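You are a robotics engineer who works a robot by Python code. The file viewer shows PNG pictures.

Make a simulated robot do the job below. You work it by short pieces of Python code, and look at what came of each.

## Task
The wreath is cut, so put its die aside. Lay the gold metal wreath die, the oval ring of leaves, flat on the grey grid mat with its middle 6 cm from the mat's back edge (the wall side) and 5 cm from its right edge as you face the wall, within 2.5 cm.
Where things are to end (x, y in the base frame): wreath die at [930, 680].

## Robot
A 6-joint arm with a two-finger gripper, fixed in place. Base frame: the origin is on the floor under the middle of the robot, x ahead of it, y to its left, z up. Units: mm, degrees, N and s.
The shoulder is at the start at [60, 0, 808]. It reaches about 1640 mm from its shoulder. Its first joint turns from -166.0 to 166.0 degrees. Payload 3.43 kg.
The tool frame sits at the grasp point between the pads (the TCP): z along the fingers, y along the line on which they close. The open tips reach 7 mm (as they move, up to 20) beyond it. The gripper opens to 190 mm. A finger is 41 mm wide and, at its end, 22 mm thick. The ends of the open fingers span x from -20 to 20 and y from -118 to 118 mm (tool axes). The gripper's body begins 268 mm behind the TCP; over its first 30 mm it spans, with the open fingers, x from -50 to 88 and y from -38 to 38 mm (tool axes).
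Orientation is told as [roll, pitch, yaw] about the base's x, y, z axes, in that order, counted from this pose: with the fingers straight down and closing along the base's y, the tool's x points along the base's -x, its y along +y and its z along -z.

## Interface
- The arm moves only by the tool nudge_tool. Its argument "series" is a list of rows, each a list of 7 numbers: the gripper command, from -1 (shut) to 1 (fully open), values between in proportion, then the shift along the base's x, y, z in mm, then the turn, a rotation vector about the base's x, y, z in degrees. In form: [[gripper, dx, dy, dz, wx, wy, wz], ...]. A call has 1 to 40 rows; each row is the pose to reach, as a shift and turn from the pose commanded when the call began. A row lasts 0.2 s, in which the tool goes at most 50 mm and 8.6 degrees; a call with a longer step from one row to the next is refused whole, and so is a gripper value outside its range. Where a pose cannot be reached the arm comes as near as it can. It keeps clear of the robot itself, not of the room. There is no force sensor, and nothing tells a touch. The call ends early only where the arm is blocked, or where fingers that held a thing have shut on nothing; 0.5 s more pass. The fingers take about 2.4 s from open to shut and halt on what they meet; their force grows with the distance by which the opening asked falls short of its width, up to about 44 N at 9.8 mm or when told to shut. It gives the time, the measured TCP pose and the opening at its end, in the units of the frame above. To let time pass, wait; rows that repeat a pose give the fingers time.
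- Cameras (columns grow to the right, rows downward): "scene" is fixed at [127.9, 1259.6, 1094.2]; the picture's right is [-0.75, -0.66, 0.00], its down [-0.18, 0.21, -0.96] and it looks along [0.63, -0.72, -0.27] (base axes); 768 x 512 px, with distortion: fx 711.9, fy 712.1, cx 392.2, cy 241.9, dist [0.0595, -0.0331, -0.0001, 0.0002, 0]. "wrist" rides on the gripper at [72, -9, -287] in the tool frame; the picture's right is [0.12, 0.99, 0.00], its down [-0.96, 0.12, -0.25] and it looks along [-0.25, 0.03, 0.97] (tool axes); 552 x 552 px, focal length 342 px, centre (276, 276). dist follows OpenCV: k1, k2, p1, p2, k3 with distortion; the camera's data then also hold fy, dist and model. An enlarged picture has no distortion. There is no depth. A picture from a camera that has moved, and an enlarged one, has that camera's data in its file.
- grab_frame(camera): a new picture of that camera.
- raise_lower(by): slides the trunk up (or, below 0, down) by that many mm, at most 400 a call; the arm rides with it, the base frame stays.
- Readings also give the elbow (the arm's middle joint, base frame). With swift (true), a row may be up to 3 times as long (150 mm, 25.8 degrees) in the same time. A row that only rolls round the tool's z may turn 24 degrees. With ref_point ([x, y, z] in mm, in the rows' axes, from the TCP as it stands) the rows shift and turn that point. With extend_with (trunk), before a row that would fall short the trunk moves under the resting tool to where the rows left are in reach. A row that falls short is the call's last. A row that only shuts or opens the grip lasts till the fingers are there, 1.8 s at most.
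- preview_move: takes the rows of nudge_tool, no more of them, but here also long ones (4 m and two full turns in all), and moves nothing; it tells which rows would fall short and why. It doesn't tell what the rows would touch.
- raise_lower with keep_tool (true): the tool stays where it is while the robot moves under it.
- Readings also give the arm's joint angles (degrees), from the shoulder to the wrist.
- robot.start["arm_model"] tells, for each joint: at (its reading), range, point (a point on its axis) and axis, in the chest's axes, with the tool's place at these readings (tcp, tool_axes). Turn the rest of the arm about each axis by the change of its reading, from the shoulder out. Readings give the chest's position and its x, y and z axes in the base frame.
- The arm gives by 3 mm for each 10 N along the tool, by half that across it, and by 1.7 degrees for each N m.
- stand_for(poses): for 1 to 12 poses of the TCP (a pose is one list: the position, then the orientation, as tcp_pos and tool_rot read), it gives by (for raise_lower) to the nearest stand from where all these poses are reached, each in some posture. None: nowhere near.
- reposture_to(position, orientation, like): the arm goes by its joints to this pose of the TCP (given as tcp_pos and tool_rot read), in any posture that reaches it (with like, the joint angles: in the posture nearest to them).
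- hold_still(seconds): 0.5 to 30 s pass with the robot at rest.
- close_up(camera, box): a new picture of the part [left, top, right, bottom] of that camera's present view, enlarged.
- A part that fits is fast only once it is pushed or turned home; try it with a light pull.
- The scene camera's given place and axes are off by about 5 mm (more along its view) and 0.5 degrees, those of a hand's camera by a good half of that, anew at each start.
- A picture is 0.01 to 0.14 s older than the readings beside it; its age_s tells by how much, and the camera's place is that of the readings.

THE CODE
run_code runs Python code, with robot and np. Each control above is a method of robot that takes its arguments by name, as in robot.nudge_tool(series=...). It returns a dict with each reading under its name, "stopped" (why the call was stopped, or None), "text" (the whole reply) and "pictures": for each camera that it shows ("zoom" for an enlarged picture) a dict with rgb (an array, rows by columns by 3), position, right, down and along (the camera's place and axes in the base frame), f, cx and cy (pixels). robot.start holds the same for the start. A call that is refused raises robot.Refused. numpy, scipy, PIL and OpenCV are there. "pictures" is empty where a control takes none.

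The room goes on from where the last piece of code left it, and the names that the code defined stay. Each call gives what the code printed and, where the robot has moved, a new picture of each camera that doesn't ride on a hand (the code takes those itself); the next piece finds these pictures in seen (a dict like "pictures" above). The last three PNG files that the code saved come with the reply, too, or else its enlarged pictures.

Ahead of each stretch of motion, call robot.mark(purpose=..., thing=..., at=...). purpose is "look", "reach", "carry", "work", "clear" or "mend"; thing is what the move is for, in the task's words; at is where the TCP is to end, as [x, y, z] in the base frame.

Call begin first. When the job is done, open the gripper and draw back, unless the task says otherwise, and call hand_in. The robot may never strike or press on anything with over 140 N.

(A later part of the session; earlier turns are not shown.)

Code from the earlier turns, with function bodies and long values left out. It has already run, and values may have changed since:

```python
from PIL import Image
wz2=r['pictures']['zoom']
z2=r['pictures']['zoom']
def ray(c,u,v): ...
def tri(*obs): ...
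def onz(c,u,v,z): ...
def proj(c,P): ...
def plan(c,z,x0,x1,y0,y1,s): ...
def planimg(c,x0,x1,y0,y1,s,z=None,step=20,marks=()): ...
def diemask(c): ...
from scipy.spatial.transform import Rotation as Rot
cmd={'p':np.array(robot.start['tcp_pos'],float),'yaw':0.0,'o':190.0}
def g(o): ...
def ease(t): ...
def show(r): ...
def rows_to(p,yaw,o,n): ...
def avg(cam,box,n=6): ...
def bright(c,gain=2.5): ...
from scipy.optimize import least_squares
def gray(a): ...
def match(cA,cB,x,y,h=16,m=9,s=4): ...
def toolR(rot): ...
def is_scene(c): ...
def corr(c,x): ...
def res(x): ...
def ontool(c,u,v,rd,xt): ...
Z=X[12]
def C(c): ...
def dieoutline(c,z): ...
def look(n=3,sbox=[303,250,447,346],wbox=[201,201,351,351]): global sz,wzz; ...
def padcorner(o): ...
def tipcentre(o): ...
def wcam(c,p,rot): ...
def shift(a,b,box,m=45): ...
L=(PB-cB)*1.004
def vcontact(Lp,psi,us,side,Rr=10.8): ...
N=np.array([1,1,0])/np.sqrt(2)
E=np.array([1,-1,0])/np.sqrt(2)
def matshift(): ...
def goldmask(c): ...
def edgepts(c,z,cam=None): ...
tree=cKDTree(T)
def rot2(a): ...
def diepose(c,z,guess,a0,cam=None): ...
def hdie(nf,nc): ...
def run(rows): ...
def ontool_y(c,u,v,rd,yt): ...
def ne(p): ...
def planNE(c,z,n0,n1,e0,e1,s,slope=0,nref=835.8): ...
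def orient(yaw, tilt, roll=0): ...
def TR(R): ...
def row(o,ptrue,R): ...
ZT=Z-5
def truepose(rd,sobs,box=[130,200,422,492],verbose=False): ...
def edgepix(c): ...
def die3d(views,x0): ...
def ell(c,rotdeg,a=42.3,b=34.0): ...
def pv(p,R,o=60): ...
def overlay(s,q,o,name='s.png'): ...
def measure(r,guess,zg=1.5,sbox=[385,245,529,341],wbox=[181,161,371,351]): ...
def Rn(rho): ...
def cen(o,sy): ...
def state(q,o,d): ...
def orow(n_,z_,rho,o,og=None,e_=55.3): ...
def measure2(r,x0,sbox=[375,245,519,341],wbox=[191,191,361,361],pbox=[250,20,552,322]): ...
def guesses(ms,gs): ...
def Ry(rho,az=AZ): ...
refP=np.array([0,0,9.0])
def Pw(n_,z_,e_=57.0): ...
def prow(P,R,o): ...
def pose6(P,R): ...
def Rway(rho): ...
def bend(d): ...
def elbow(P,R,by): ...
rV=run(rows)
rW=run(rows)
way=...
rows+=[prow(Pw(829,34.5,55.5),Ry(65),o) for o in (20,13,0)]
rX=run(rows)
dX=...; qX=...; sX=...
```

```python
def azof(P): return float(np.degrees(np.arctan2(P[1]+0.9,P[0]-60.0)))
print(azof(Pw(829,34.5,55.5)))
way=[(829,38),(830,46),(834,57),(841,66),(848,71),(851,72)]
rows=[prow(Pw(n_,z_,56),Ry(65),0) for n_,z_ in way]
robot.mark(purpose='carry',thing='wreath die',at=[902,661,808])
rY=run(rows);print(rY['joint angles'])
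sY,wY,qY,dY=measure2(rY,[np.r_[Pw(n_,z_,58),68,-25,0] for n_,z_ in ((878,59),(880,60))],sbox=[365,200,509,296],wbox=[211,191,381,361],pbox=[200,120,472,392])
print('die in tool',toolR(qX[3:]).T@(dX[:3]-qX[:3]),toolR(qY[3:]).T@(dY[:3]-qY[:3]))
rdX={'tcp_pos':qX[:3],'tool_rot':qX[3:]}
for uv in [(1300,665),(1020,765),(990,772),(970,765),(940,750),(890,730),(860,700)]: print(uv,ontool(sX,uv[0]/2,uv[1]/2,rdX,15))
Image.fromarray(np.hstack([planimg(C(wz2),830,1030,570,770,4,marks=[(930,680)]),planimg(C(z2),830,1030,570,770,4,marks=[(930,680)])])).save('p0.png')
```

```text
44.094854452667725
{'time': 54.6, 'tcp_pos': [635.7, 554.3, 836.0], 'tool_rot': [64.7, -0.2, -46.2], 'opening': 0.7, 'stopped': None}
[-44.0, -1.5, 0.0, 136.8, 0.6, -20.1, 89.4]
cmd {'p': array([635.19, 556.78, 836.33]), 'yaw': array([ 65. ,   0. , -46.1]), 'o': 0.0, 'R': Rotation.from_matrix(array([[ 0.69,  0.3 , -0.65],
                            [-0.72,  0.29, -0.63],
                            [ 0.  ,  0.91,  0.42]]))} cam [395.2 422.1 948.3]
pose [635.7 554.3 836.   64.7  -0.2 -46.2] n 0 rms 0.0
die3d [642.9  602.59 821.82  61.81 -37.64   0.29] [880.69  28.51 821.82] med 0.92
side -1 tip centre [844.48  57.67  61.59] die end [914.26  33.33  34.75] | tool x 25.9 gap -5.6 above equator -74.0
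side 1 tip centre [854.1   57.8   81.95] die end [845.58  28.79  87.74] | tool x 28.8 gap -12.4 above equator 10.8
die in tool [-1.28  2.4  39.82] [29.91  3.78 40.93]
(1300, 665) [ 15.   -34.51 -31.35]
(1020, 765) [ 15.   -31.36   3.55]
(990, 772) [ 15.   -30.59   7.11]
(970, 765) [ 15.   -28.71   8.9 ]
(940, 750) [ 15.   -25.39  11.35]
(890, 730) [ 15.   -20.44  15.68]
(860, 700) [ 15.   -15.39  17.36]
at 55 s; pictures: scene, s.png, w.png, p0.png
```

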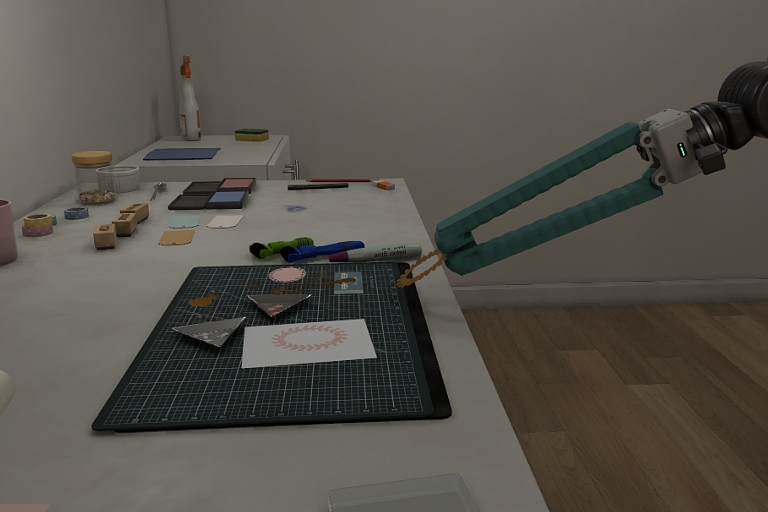

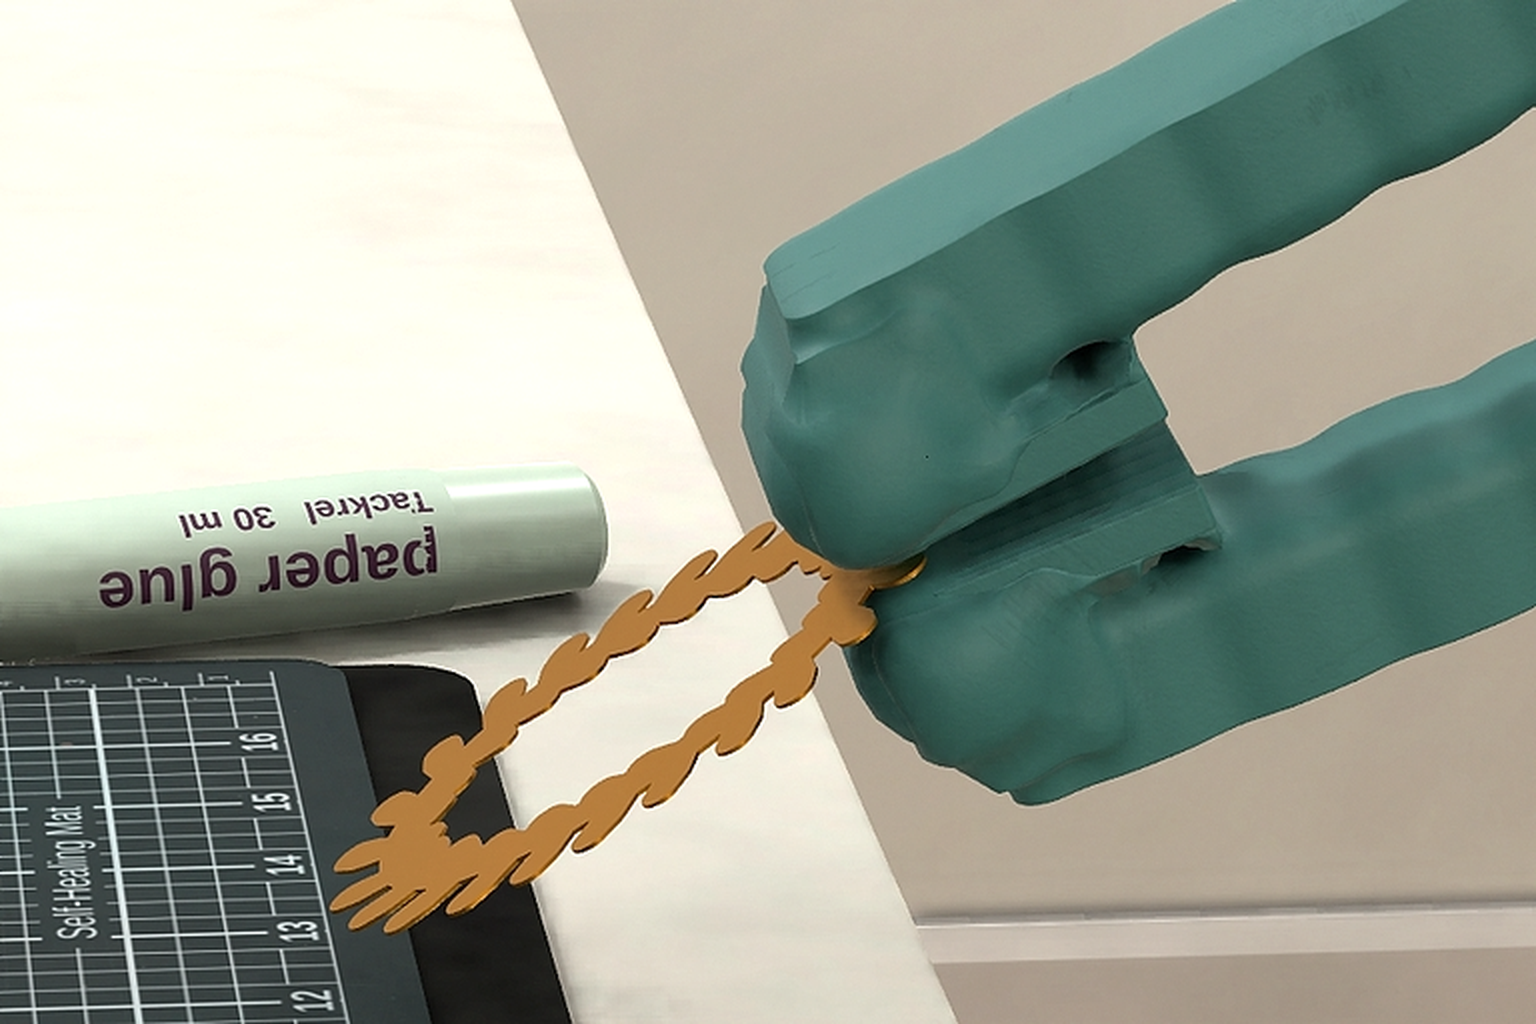

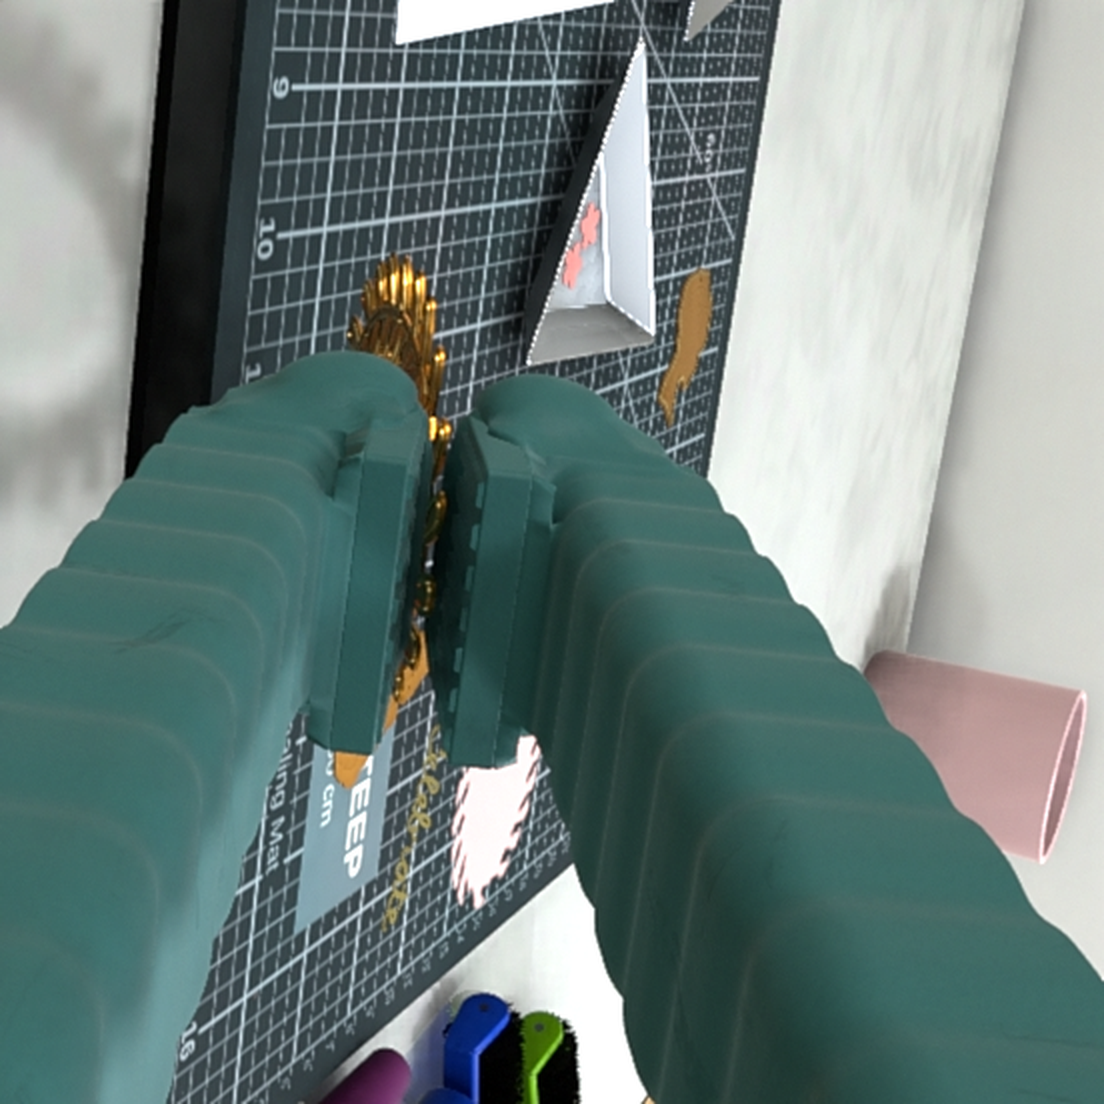

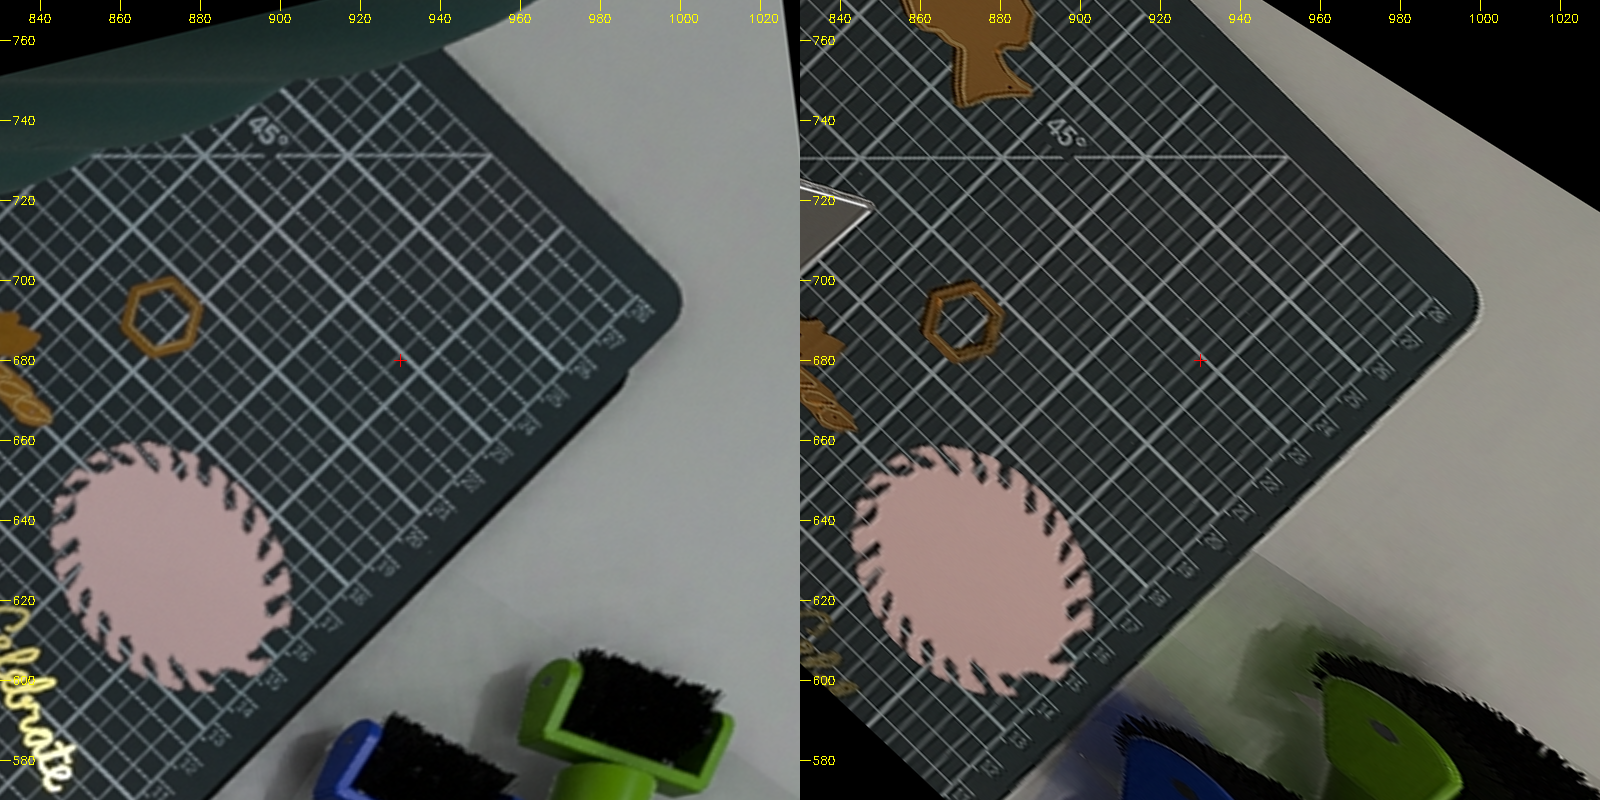

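```python
def held(s,q,x0=(0,-7,41,14,0)):
    k=C(s);uv=edgepix(s)[::2];D=np.array([ray(k,u,v)[1] for u,v in uv]);Rm=toolR(q[3:])
    o0=Rm.T@(k['position']-q[:3]);D=D@Rm
    MX=toolR(qX[3:]).T@(Rot.from_rotvec(E*dX[4]+N*dX[5],degrees=True)*Rot.from_euler('z',dX[3],degrees=True)).as_matrix()
    def pose(x): return np.array([-1.3+x[0],x[1],x[2]]),Rot.from_euler('x',x[3],degrees=True).as_matrix()@MX@Rot.from_euler('z',x[4],degrees=True).as_matrix()
    def f(x):
        p,M=pose(x);o=(o0-p)@M;d=D@M;P=o[:2]-d[:,:2]*(o[2]/d[:,2:]);return np.append(tree.query(P)[0],x[0]*3)
    best=min((least_squares(f,[0,x0[1]+a,x0[2],x0[3]+b,0],loss='cauchy',f_scale=0.6) for a in(-3,0,3) for b in(-4,0,4)),key=lambda t:t.cost)
    p,M=pose(best.x);Pt=np.c_[L,np.full(len(L),-0.5)]@M.T+p;W=Pt@Rm.T+q[:3]
    print('held',best.x,'med',np.median(best.fun).round(2),'near end',Pt[Pt[:,2].argmin()],'far end',Pt[Pt[:,2].argmax()],'lowest',W[W[:,2].argmin()])
    return p,M,Pt
hX=held(sX,qX,(0,2,40,0,0));hY=held(sY,qY)
sY2=avg('scene',[365,200,509,296],1);hY2=held(sY2,qY)
print(shift(sY,sY2,(165,370,300,470),15))
Image.fromarray(bright(sY2,1.8)).save('s.png')
```

```text
held [-0.05  2.35 39.81 -0.15  0.15] med 0.25 near end [-5.53  0.98 -3.83] far end [-2.26  2.72 83.  ] lowest [675.24 590.17 764.23]
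held [ 0.02 -7.41 44.44 11.22 -0.86] med 0.57 near end [-4.7  -0.13  1.31] far end [ -2.96 -15.55  86.83] lowest [689.73 601.77 784.85]
held [ 0.04 -7.27 43.78 11.76 -2.77] med 0.76 near end [-3.22  0.42  0.64] far end [ -4.38 -15.8   86.01] lowest [690.11 600.16 784.97]
(np.float32(0.01), np.float32(0.0), 1.0)
at 55 s; pictures: s.png
```

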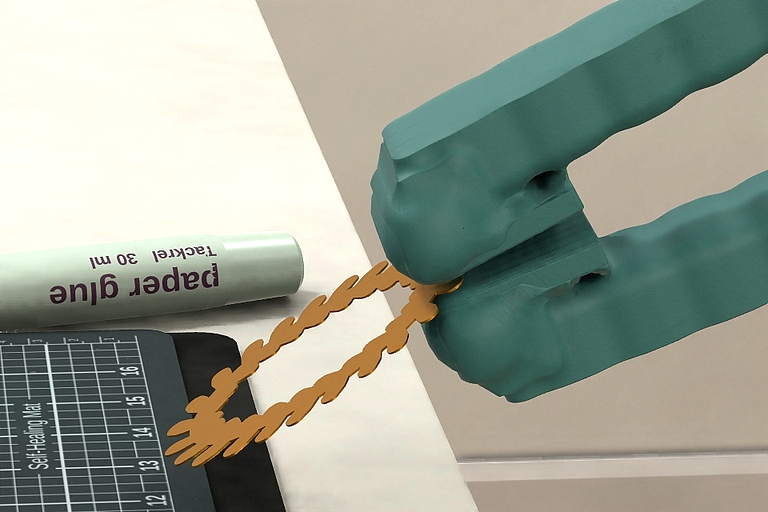

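```python
way=[(843,63,65,0),(832,52,65,0),(829.5,43,65,0),(831,40,64.5,12),(835,39,63.5,12),(840.5,38,62.3,12),(846,37.5,61,12),(850,37,60.2,12),(851.5,36.5,60,12),(851.5,36,60,0),(851.5,36,60,0)]
rows=[prow(Pw(n_,z_,56.3),Ry(rho),o) for n_,z_,rho,o in way]
robot.mark(purpose='mend',thing='wreath die',at=pose6(Pw(851.5,36,57),Ry(60))[:3])
rZ=run(rows);print(rZ['joint angles'],ne(np.array(rZ['tcp_pos'])+toolR(rZ['tool_rot'])@refP)-[0,0,ZT])
look(n=2,sbox=[375,230,519,326],wbox=[201,191,371,361]);sZ,wZ=sz,wzz
qZ=np.r_[rZ['tcp_pos'],rZ['tool_rot']]
for z0_ in (25,32): hZ=held(sZ,qZ,(0,0,z0_,3,0))
matshift()
```

```text
{'time': 57.9, 'tcp_pos': [636.3, 556.6, 799.8], 'tool_rot': [60.2, 0.2, -46.2], 'opening': 0.7, 'stopped': None}
[-44.0, 0.1, 0.0, 135.6, 0.3, -15.9, 89.9] [851.32  56.5   34.8 ]
cmd {'p': array([636.01, 557.17, 801.02]), 'yaw': array([ 60. ,   0. , -46.1]), 'o': 0.0, 'R': Rotation.from_matrix(array([[ 0.69,  0.36, -0.62],
                            [-0.72,  0.35, -0.6 ],
                            [-0.  ,  0.87,  0.5 ]]))} cam [404.7 430.7 936.5]
held [ 0.02  0.88 24.98  3.23 -0.32] med 0.34 near end [ -5.11   2.08 -18.7 ] far end [-2.56 -1.29 68.11] lowest [680.18 595.3  764.83]
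held [ 0.02  0.88 24.98  3.23 -0.32] med 0.34 near end [ -5.11   2.08 -18.7 ] far end [-2.56 -1.29 68.11] lowest [680.18 595.3  764.83]
mat shift [(array([ 0.09, -0.02]), 1.0), (array([ 0.05, -0.01]), 1.0), (array([0.18, 0.16]), 1.0), (array([0.18, 0.09]), 0.99), (array([ 0.09, -0.04]), 0.99)]
at 58 s; pictures: scene, s.png, w.png
```

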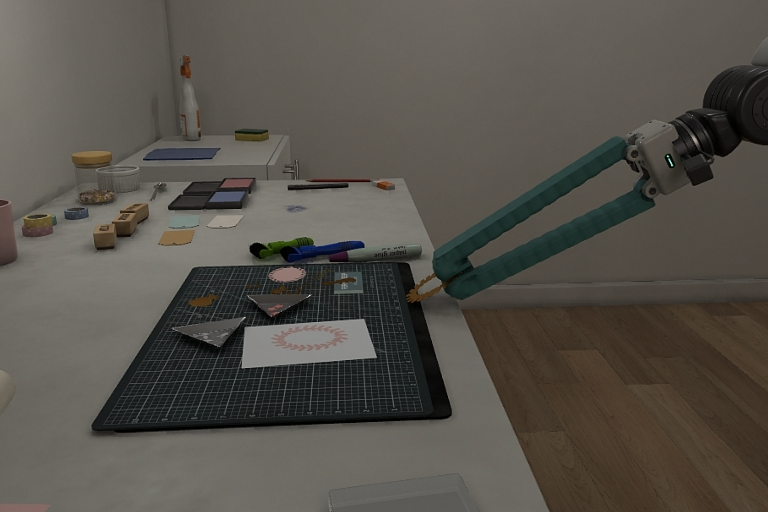

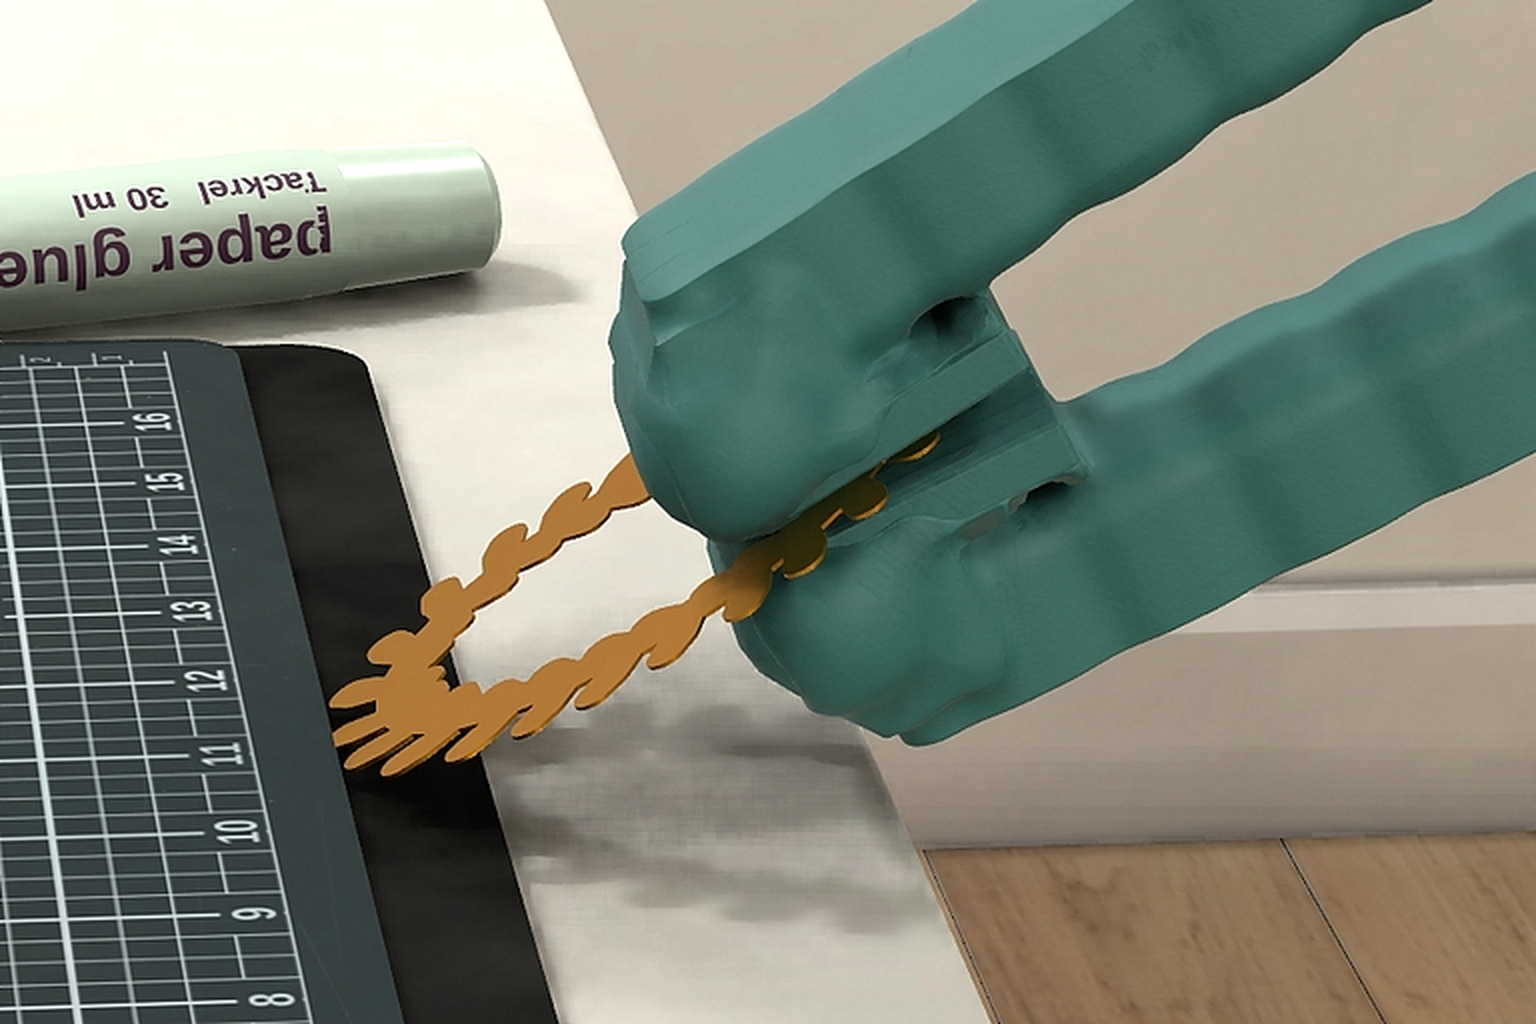

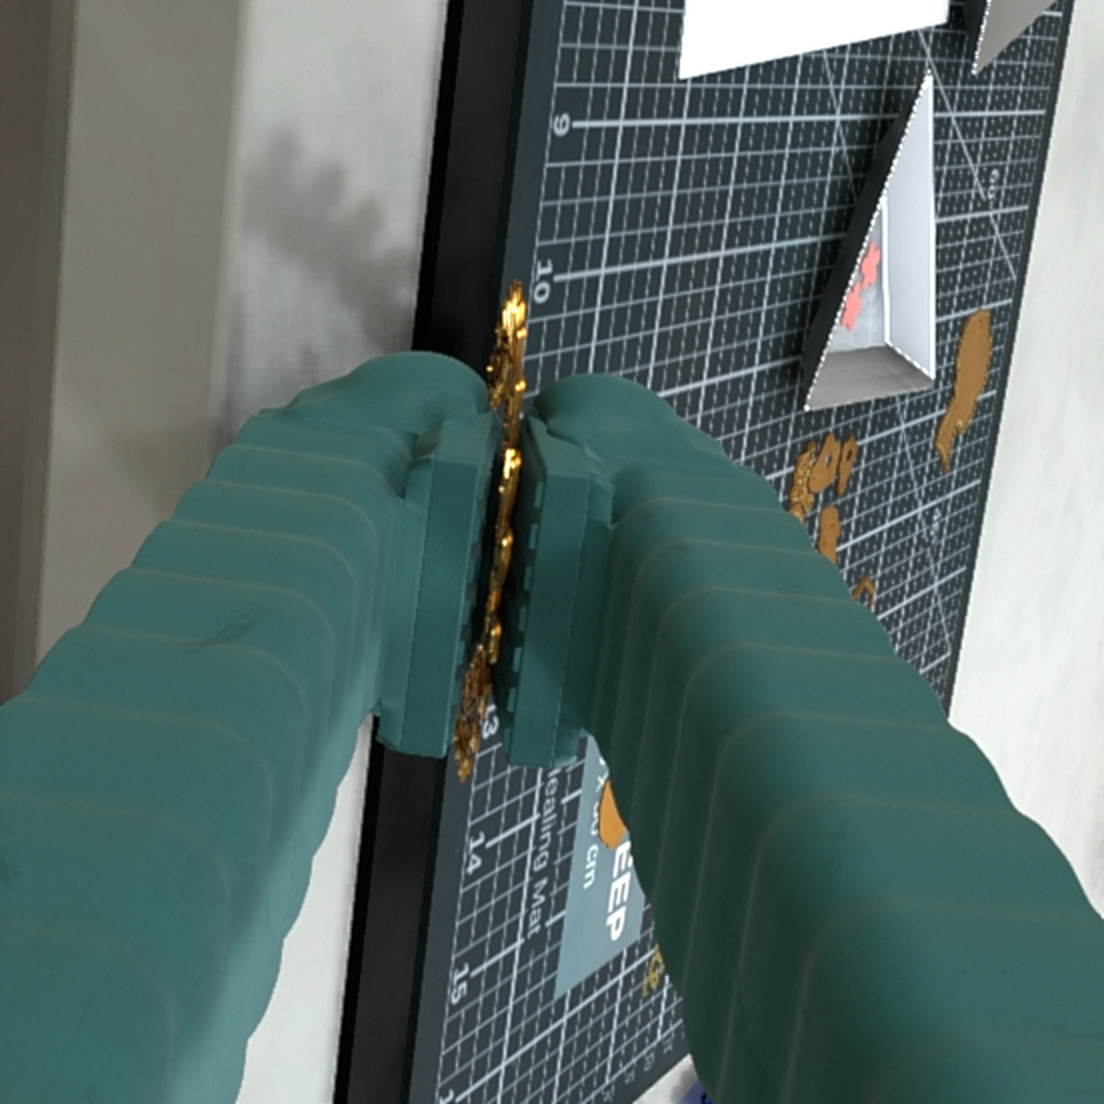

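```python
A=Pw(851.5,36,56.3);B=np.array([918.2,675.5,ZT+60])
prof=[(-0.002,42,60.3),(0.01,55,61),(0.05,68,62.3),(0.13,78,64),(0.25,84,65),(0.39,86,65.5),(0.54,86,65.5),(0.68,84,65.5),(0.80,80,65),(0.90,74,64.5),(0.965,67,64),(1,60,63.5)]
rows=[]
for s,z_,rho in prof:
    P=A+(B-A)*s;P[2]=ZT+z_;rows.append(prow(P,Ry(rho,azof(P)-0.1),0))
print(robot.preview_move(series=rows)['text'])
robot.mark(purpose='carry',thing='wreath die',at=pose6(B,Ry(63.5,azof(B)))[:3])
rA2=run(rows);print(rA2['joint angles'],np.array(rA2['tcp_pos'])+toolR(rA2['tool_rot'])@refP)
look(n=2,sbox=[185,205,313,290],wbox=[201,191,371,361]);sA2,wA2=sz,wzz
qA2=np.r_[rA2['tcp_pos'],rA2['tool_rot']]
for z0_ in (25,32,39): h=held(sA2,qA2,(0,-2,z0_,7,0))
```

```text
every row is in reach
{'time': 60.8, 'tcp_pos': [912.1, 671.5, 823.2], 'tool_rot': [63.7, 0.2, -52.0], 'opening': 0.7, 'stopped': None}
[-38.3, 19.4, 0.0, 108.6, 1.0, -11.9, 89.3] [918.45 676.48 819.21]
cmd {'p': array([911.58, 670.81, 824.54]), 'yaw': array([ 63.5 ,   0.  , -51.86]), 'o': 0.0, 'R': Rotation.from_matrix(array([[ 0.62,  0.35, -0.7 ],
                            [-0.79,  0.28, -0.55],
                            [-0.  ,  0.89,  0.45]]))} cam [663.1 566.7 942.9]
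held [ 898.28  120.51 -354.2    15.28  -27.86] med 0.34 near end [ 901.65  130.37 -395.03] far end [ 897.14  109.86 -314.38] lowest [ 176.55 1234.25 1064.11]
held [ 684.06   77.66 -249.76  -25.9   -93.83] med 0.62 near end [ 678.65   61.21 -281.09] far end [ 690.92   93.17 -218.06] lowest [ 323.54 1060.01 1004.97]
held [ 652.52   72.24 -236.66  -24.63  -62.22] med 1.0 near end [ 658.07   55.89 -269.53] far end [ 640.07   87.92 -202.87] lowest [ 405.78 1087.43  994.14]
at 61 s; pictures: scene, s.png, w.png
```

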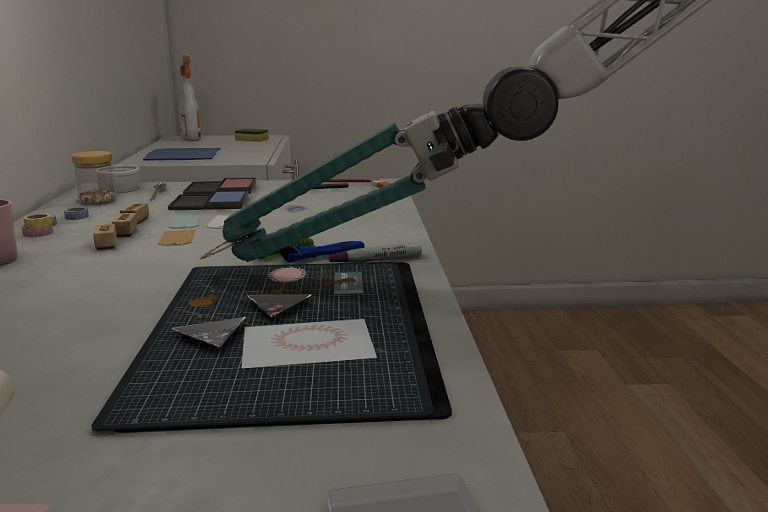

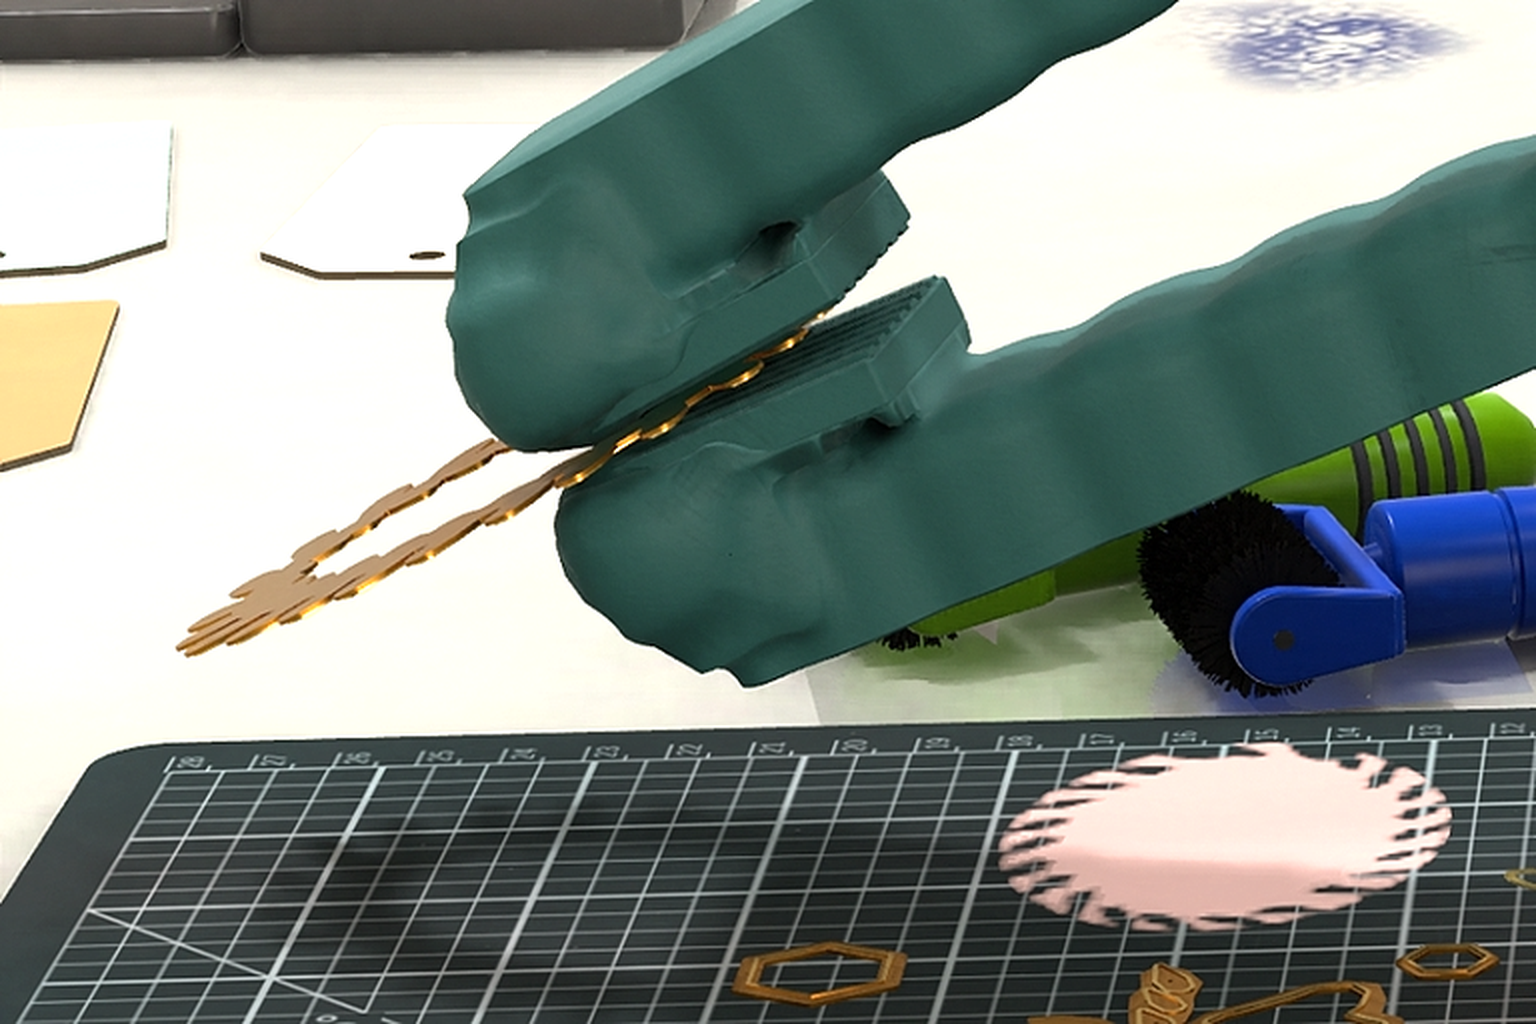

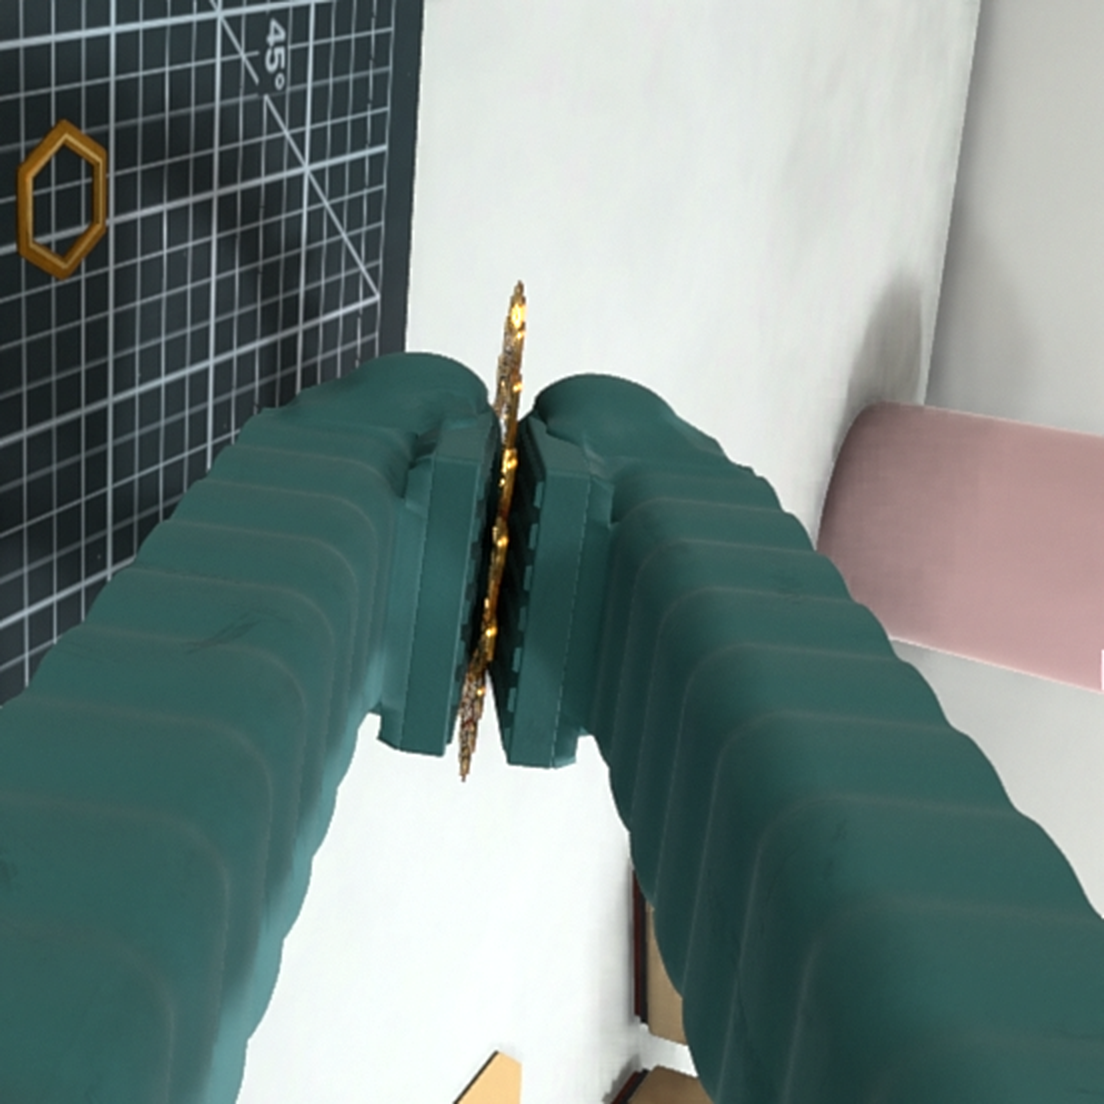

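```python
fe=ontool(sA2,177/2,649/2,rA2,-2.6);print('far end tool',fe,qA2[:3]+toolR(qA2[3:])@fe)
prof_pts=[]
for uv,xx in [((1140,532),17),((752,688),16),((738,680),16),((700,673),16),((632,641),15),((585,602),15),((560,555),15),((555,520),15),((447,320),15),((463,195),16),((505,445),15)]:
    p=ontool(sA2,uv[0]/2,uv[1]/2,rA2,xx);print(uv,p);prof_pts.append(p)
print('pad corners',ontool(sA2,835/2,305/2,rA2,18.4),ontool(sA2,872/2,358/2,rA2,18.4),padcorner(0.7))
k=wcam(wA2,qA2[:3],qA2[3:]);print('hex',onz(k,63/2,198/2,Z+0.8),'45 end',onz(k,379/2,298/2,Z))
```

```text
far end tool [-2.6  -2.41 72.09] [963.71 708.68 789.09]
(1140, 532) [ 17.   -35.71 -44.24]
(752, 688) [ 16.   -32.85   5.66]
(738, 680) [ 16.   -31.31   6.65]
(700, 673) [ 16.   -28.68  10.21]
(632, 641) [ 15.   -22.11  15.82]
(585, 602) [ 15.   -15.7   18.41]
(560, 555) [15.   -9.58 18.21]
(555, 520) [15.   -5.71 16.64]
(447, 320) [15.   20.19 15.97]
(463, 195) [16.   32.16  6.53]
(505, 445) [15.    4.51 17.38]
pad corners [ 18.4    2.87 -26.3 ] [ 18.4   -4.35 -27.06] (np.float64(3.9961846487088053), np.float64(-26.16720979778563))
hex [871.2  690.11 766.32] 45 end [955.18 730.87 765.52]
at 61 s; pictures: none, as the robot has not moved
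```

```python
F=np.array([964.0,709.8,Z]);azt=azof(B);U=np.array([np.cos(np.radians(azt)),np.sin(np.radians(azt)),0])
Vv=np.array([-U[1],U[0],0]);F0=F+Vv*((B-F)@Vv)   # keep the hand's present line
print('x of P now',(F0-B)@U)
OFF=E*0.4+np.array([0,0,-1.3])+U*0.5
def PP(x,h): return F0-U*x+[0,0,h]
def crow(x,h,s,o):
    R=Ry(90-s,azt-0.1);return row(o,PP(x,h)-TR(R)@cen(o,-1),R)
rows=[prow(PP(x,h),Ry(90-s,azt-0.1),o) for x,h,s,o in [(56,52.5,27.2,0),(55,49.5,29,0),(53.3,45.5,31.3,0),(51.6,41.5,33.5,0),(50.6,39,34.7,0),(50.3,38.2,35,0),(50.3,38.2,35,9),(50.3,38.2,35,18)]]
c=PP(50.3,38.2)+TR(Ry(55,azt))@(cen(18,-1)-refP);print('C',(F0-c)@U,c[2]-Z)
rows+=[crow(x,h,s,18) for x,h,s in [(63.5,21.4,35.7),(68,20.4,38),(73.5,19.2,41),(78,18.2,43.5),(80,17.8,44.5)]]
print(robot.preview_move(series=rows)['text'])
robot.mark(purpose='carry',thing='wreath die',at=list(map(float,cmd['p']+rows[-1][1:4])))
rB2=run(rows);c=np.array(rB2['tcp_pos'])+toolR(rB2['tool_rot'])@cen(18,-1);print(rB2['joint angles'],'C',(F0-c)@U,(c-F0)@Vv,c[2]-Z)
look(n=2,sbox=[185,215,313,300],wbox=[201,171,401,371]);sB2,wB2=sz,wzz
```

```text
x of P now 57.20259077476147
C 61.74285089393372 21.840924559273503
every row is in reach
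{'time': 64.1, 'tcp_pos': [905.7, 664.1, 803.3], 'tool_rot': [45.4, -0.3, -51.6], 'opening': 18.0, 'stopped': None}
[-38.1, 21.0, 0.0, 95.0, 0.0, 18.6, 89.6] C 81.67882447257051 -1.344038278851796 17.23537392542505
cmd {'p': array([905.57, 666.04, 805.18]), 'yaw': array([ 45.5 ,   0.  , -51.86]), 'o': 18.000000000000004, 'R': Rotation.from_matrix(array([[ 0.62,  0.55, -0.56],
                            [-0.79,  0.43, -0.44],
                            [ 0.  ,  0.71,  0.7 ]]))} cam [ 695.6  590.7 1000. ]
at 64 s; pictures: scene, s.png, w.png
```

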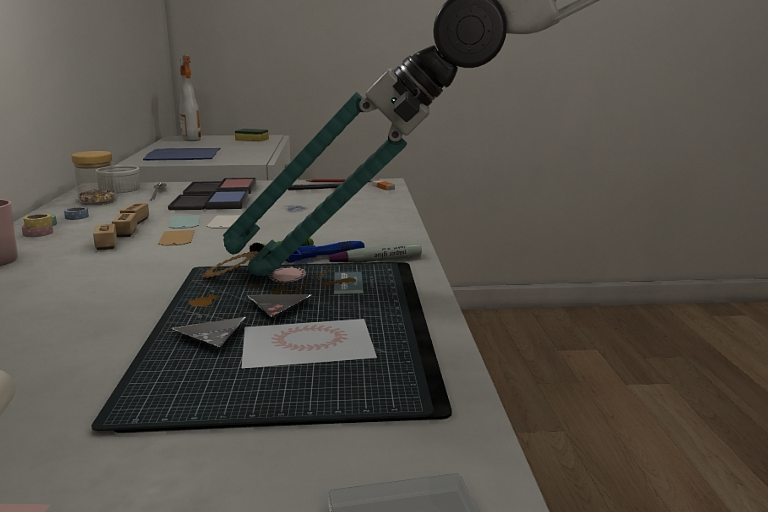

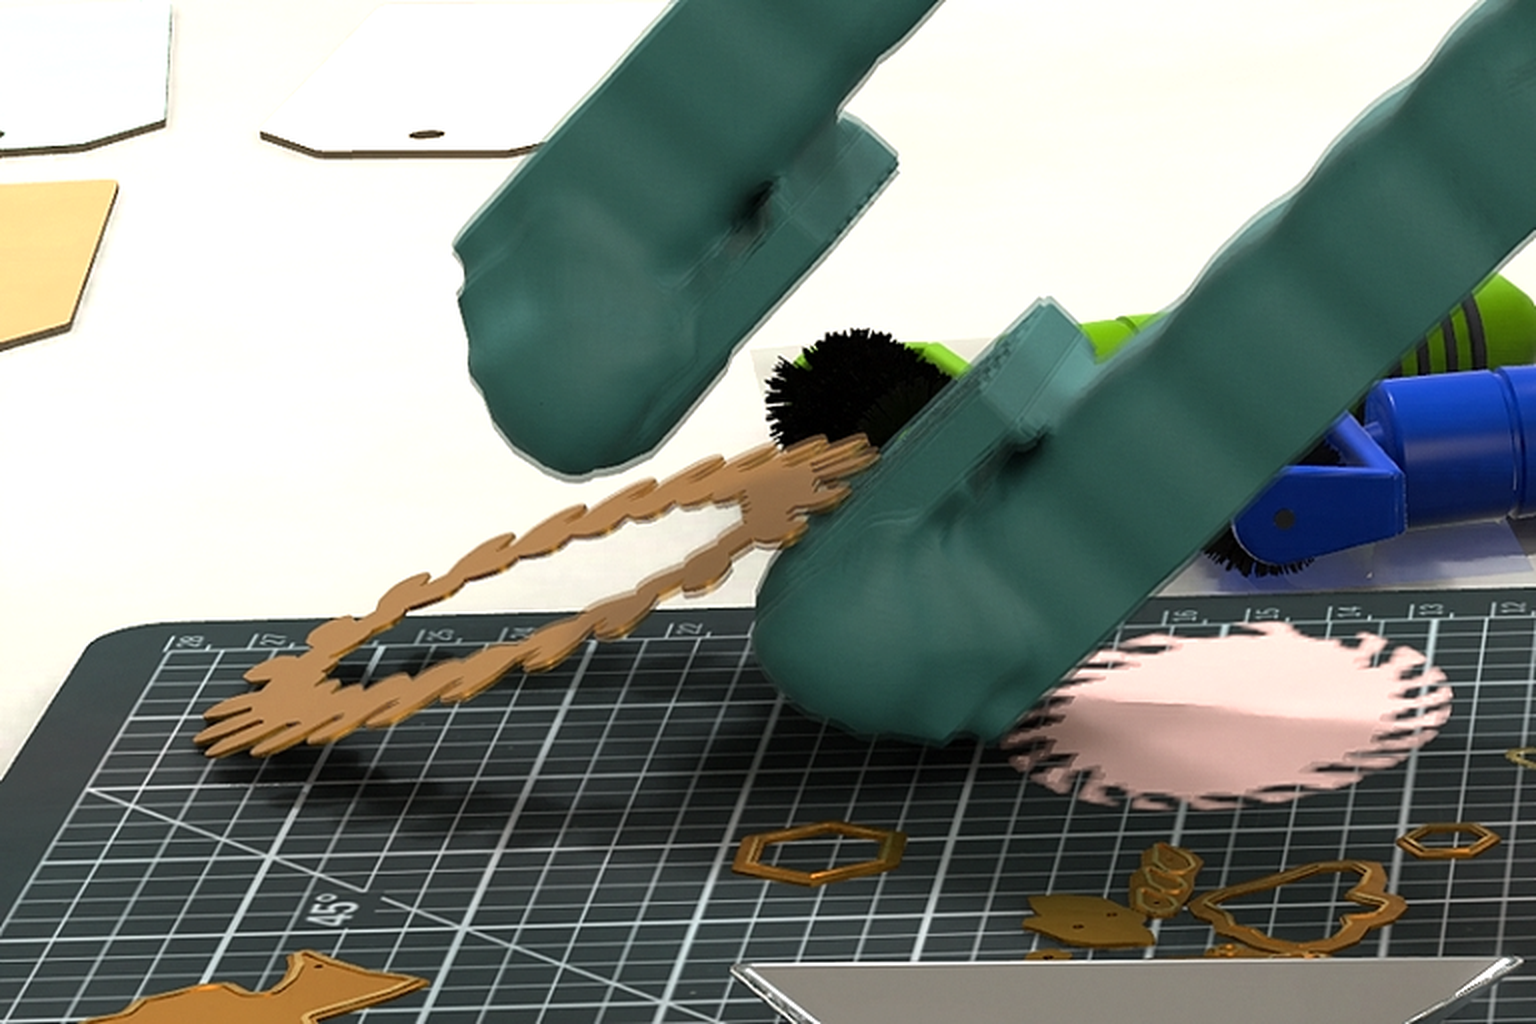

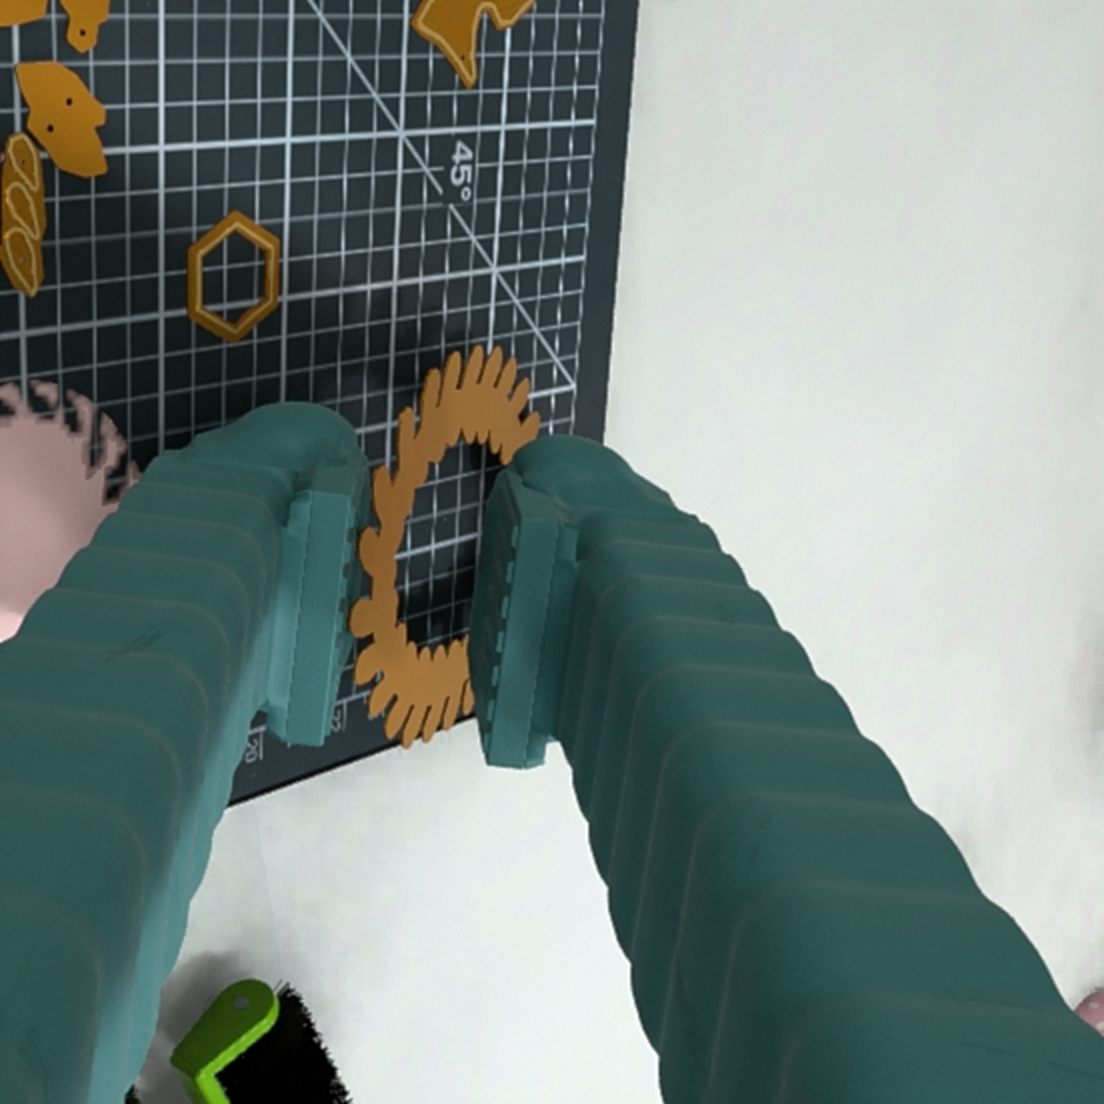

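```python
print('far end',onz(C(sB2),194/2,742/2,Z+0.5))
rows=[crow(x,h,s,18) for x,h,s in [(82,17.5,46),(86,16.8,49),(90,16,52.5),(94,15.4,55.5),(97.5,15,57.5),(100.5,15,58),(103,15.5,58)]]
print(robot.preview_move(series=rows)['text'])
robot.mark(purpose='carry',thing='wreath die',at=list(map(float,cmd['p']+rows[-1][1:4])))
rC2=run(rows)
s_=robot.close_up(camera='scene',box=[185,215,313,300])['pictures']['zoom']
Image.fromarray(np.clip(s_['rgb']*1.8,0,255).astype(np.uint8)).resize((1536,1024),Image.LANCZOS).save('s.png')
w_=robot.close_up(camera='wrist',box=[201,171,401,371])['pictures']['zoom']
Image.fromarray(np.clip(w_['rgb']*1.6,0,255).astype(np.uint8)).save('w.png')
```

```text
far end [955.37 714.09 766.02]
every row is in reach
{'time': 66.0, 'tcp_pos': [891.8, 651.4, 798.1], 'tool_rot': [32.0, -0.2, -51.7], 'opening': 18.0, 'stopped': None}
at 66 s; pictures: scene, s.png, w.png
```

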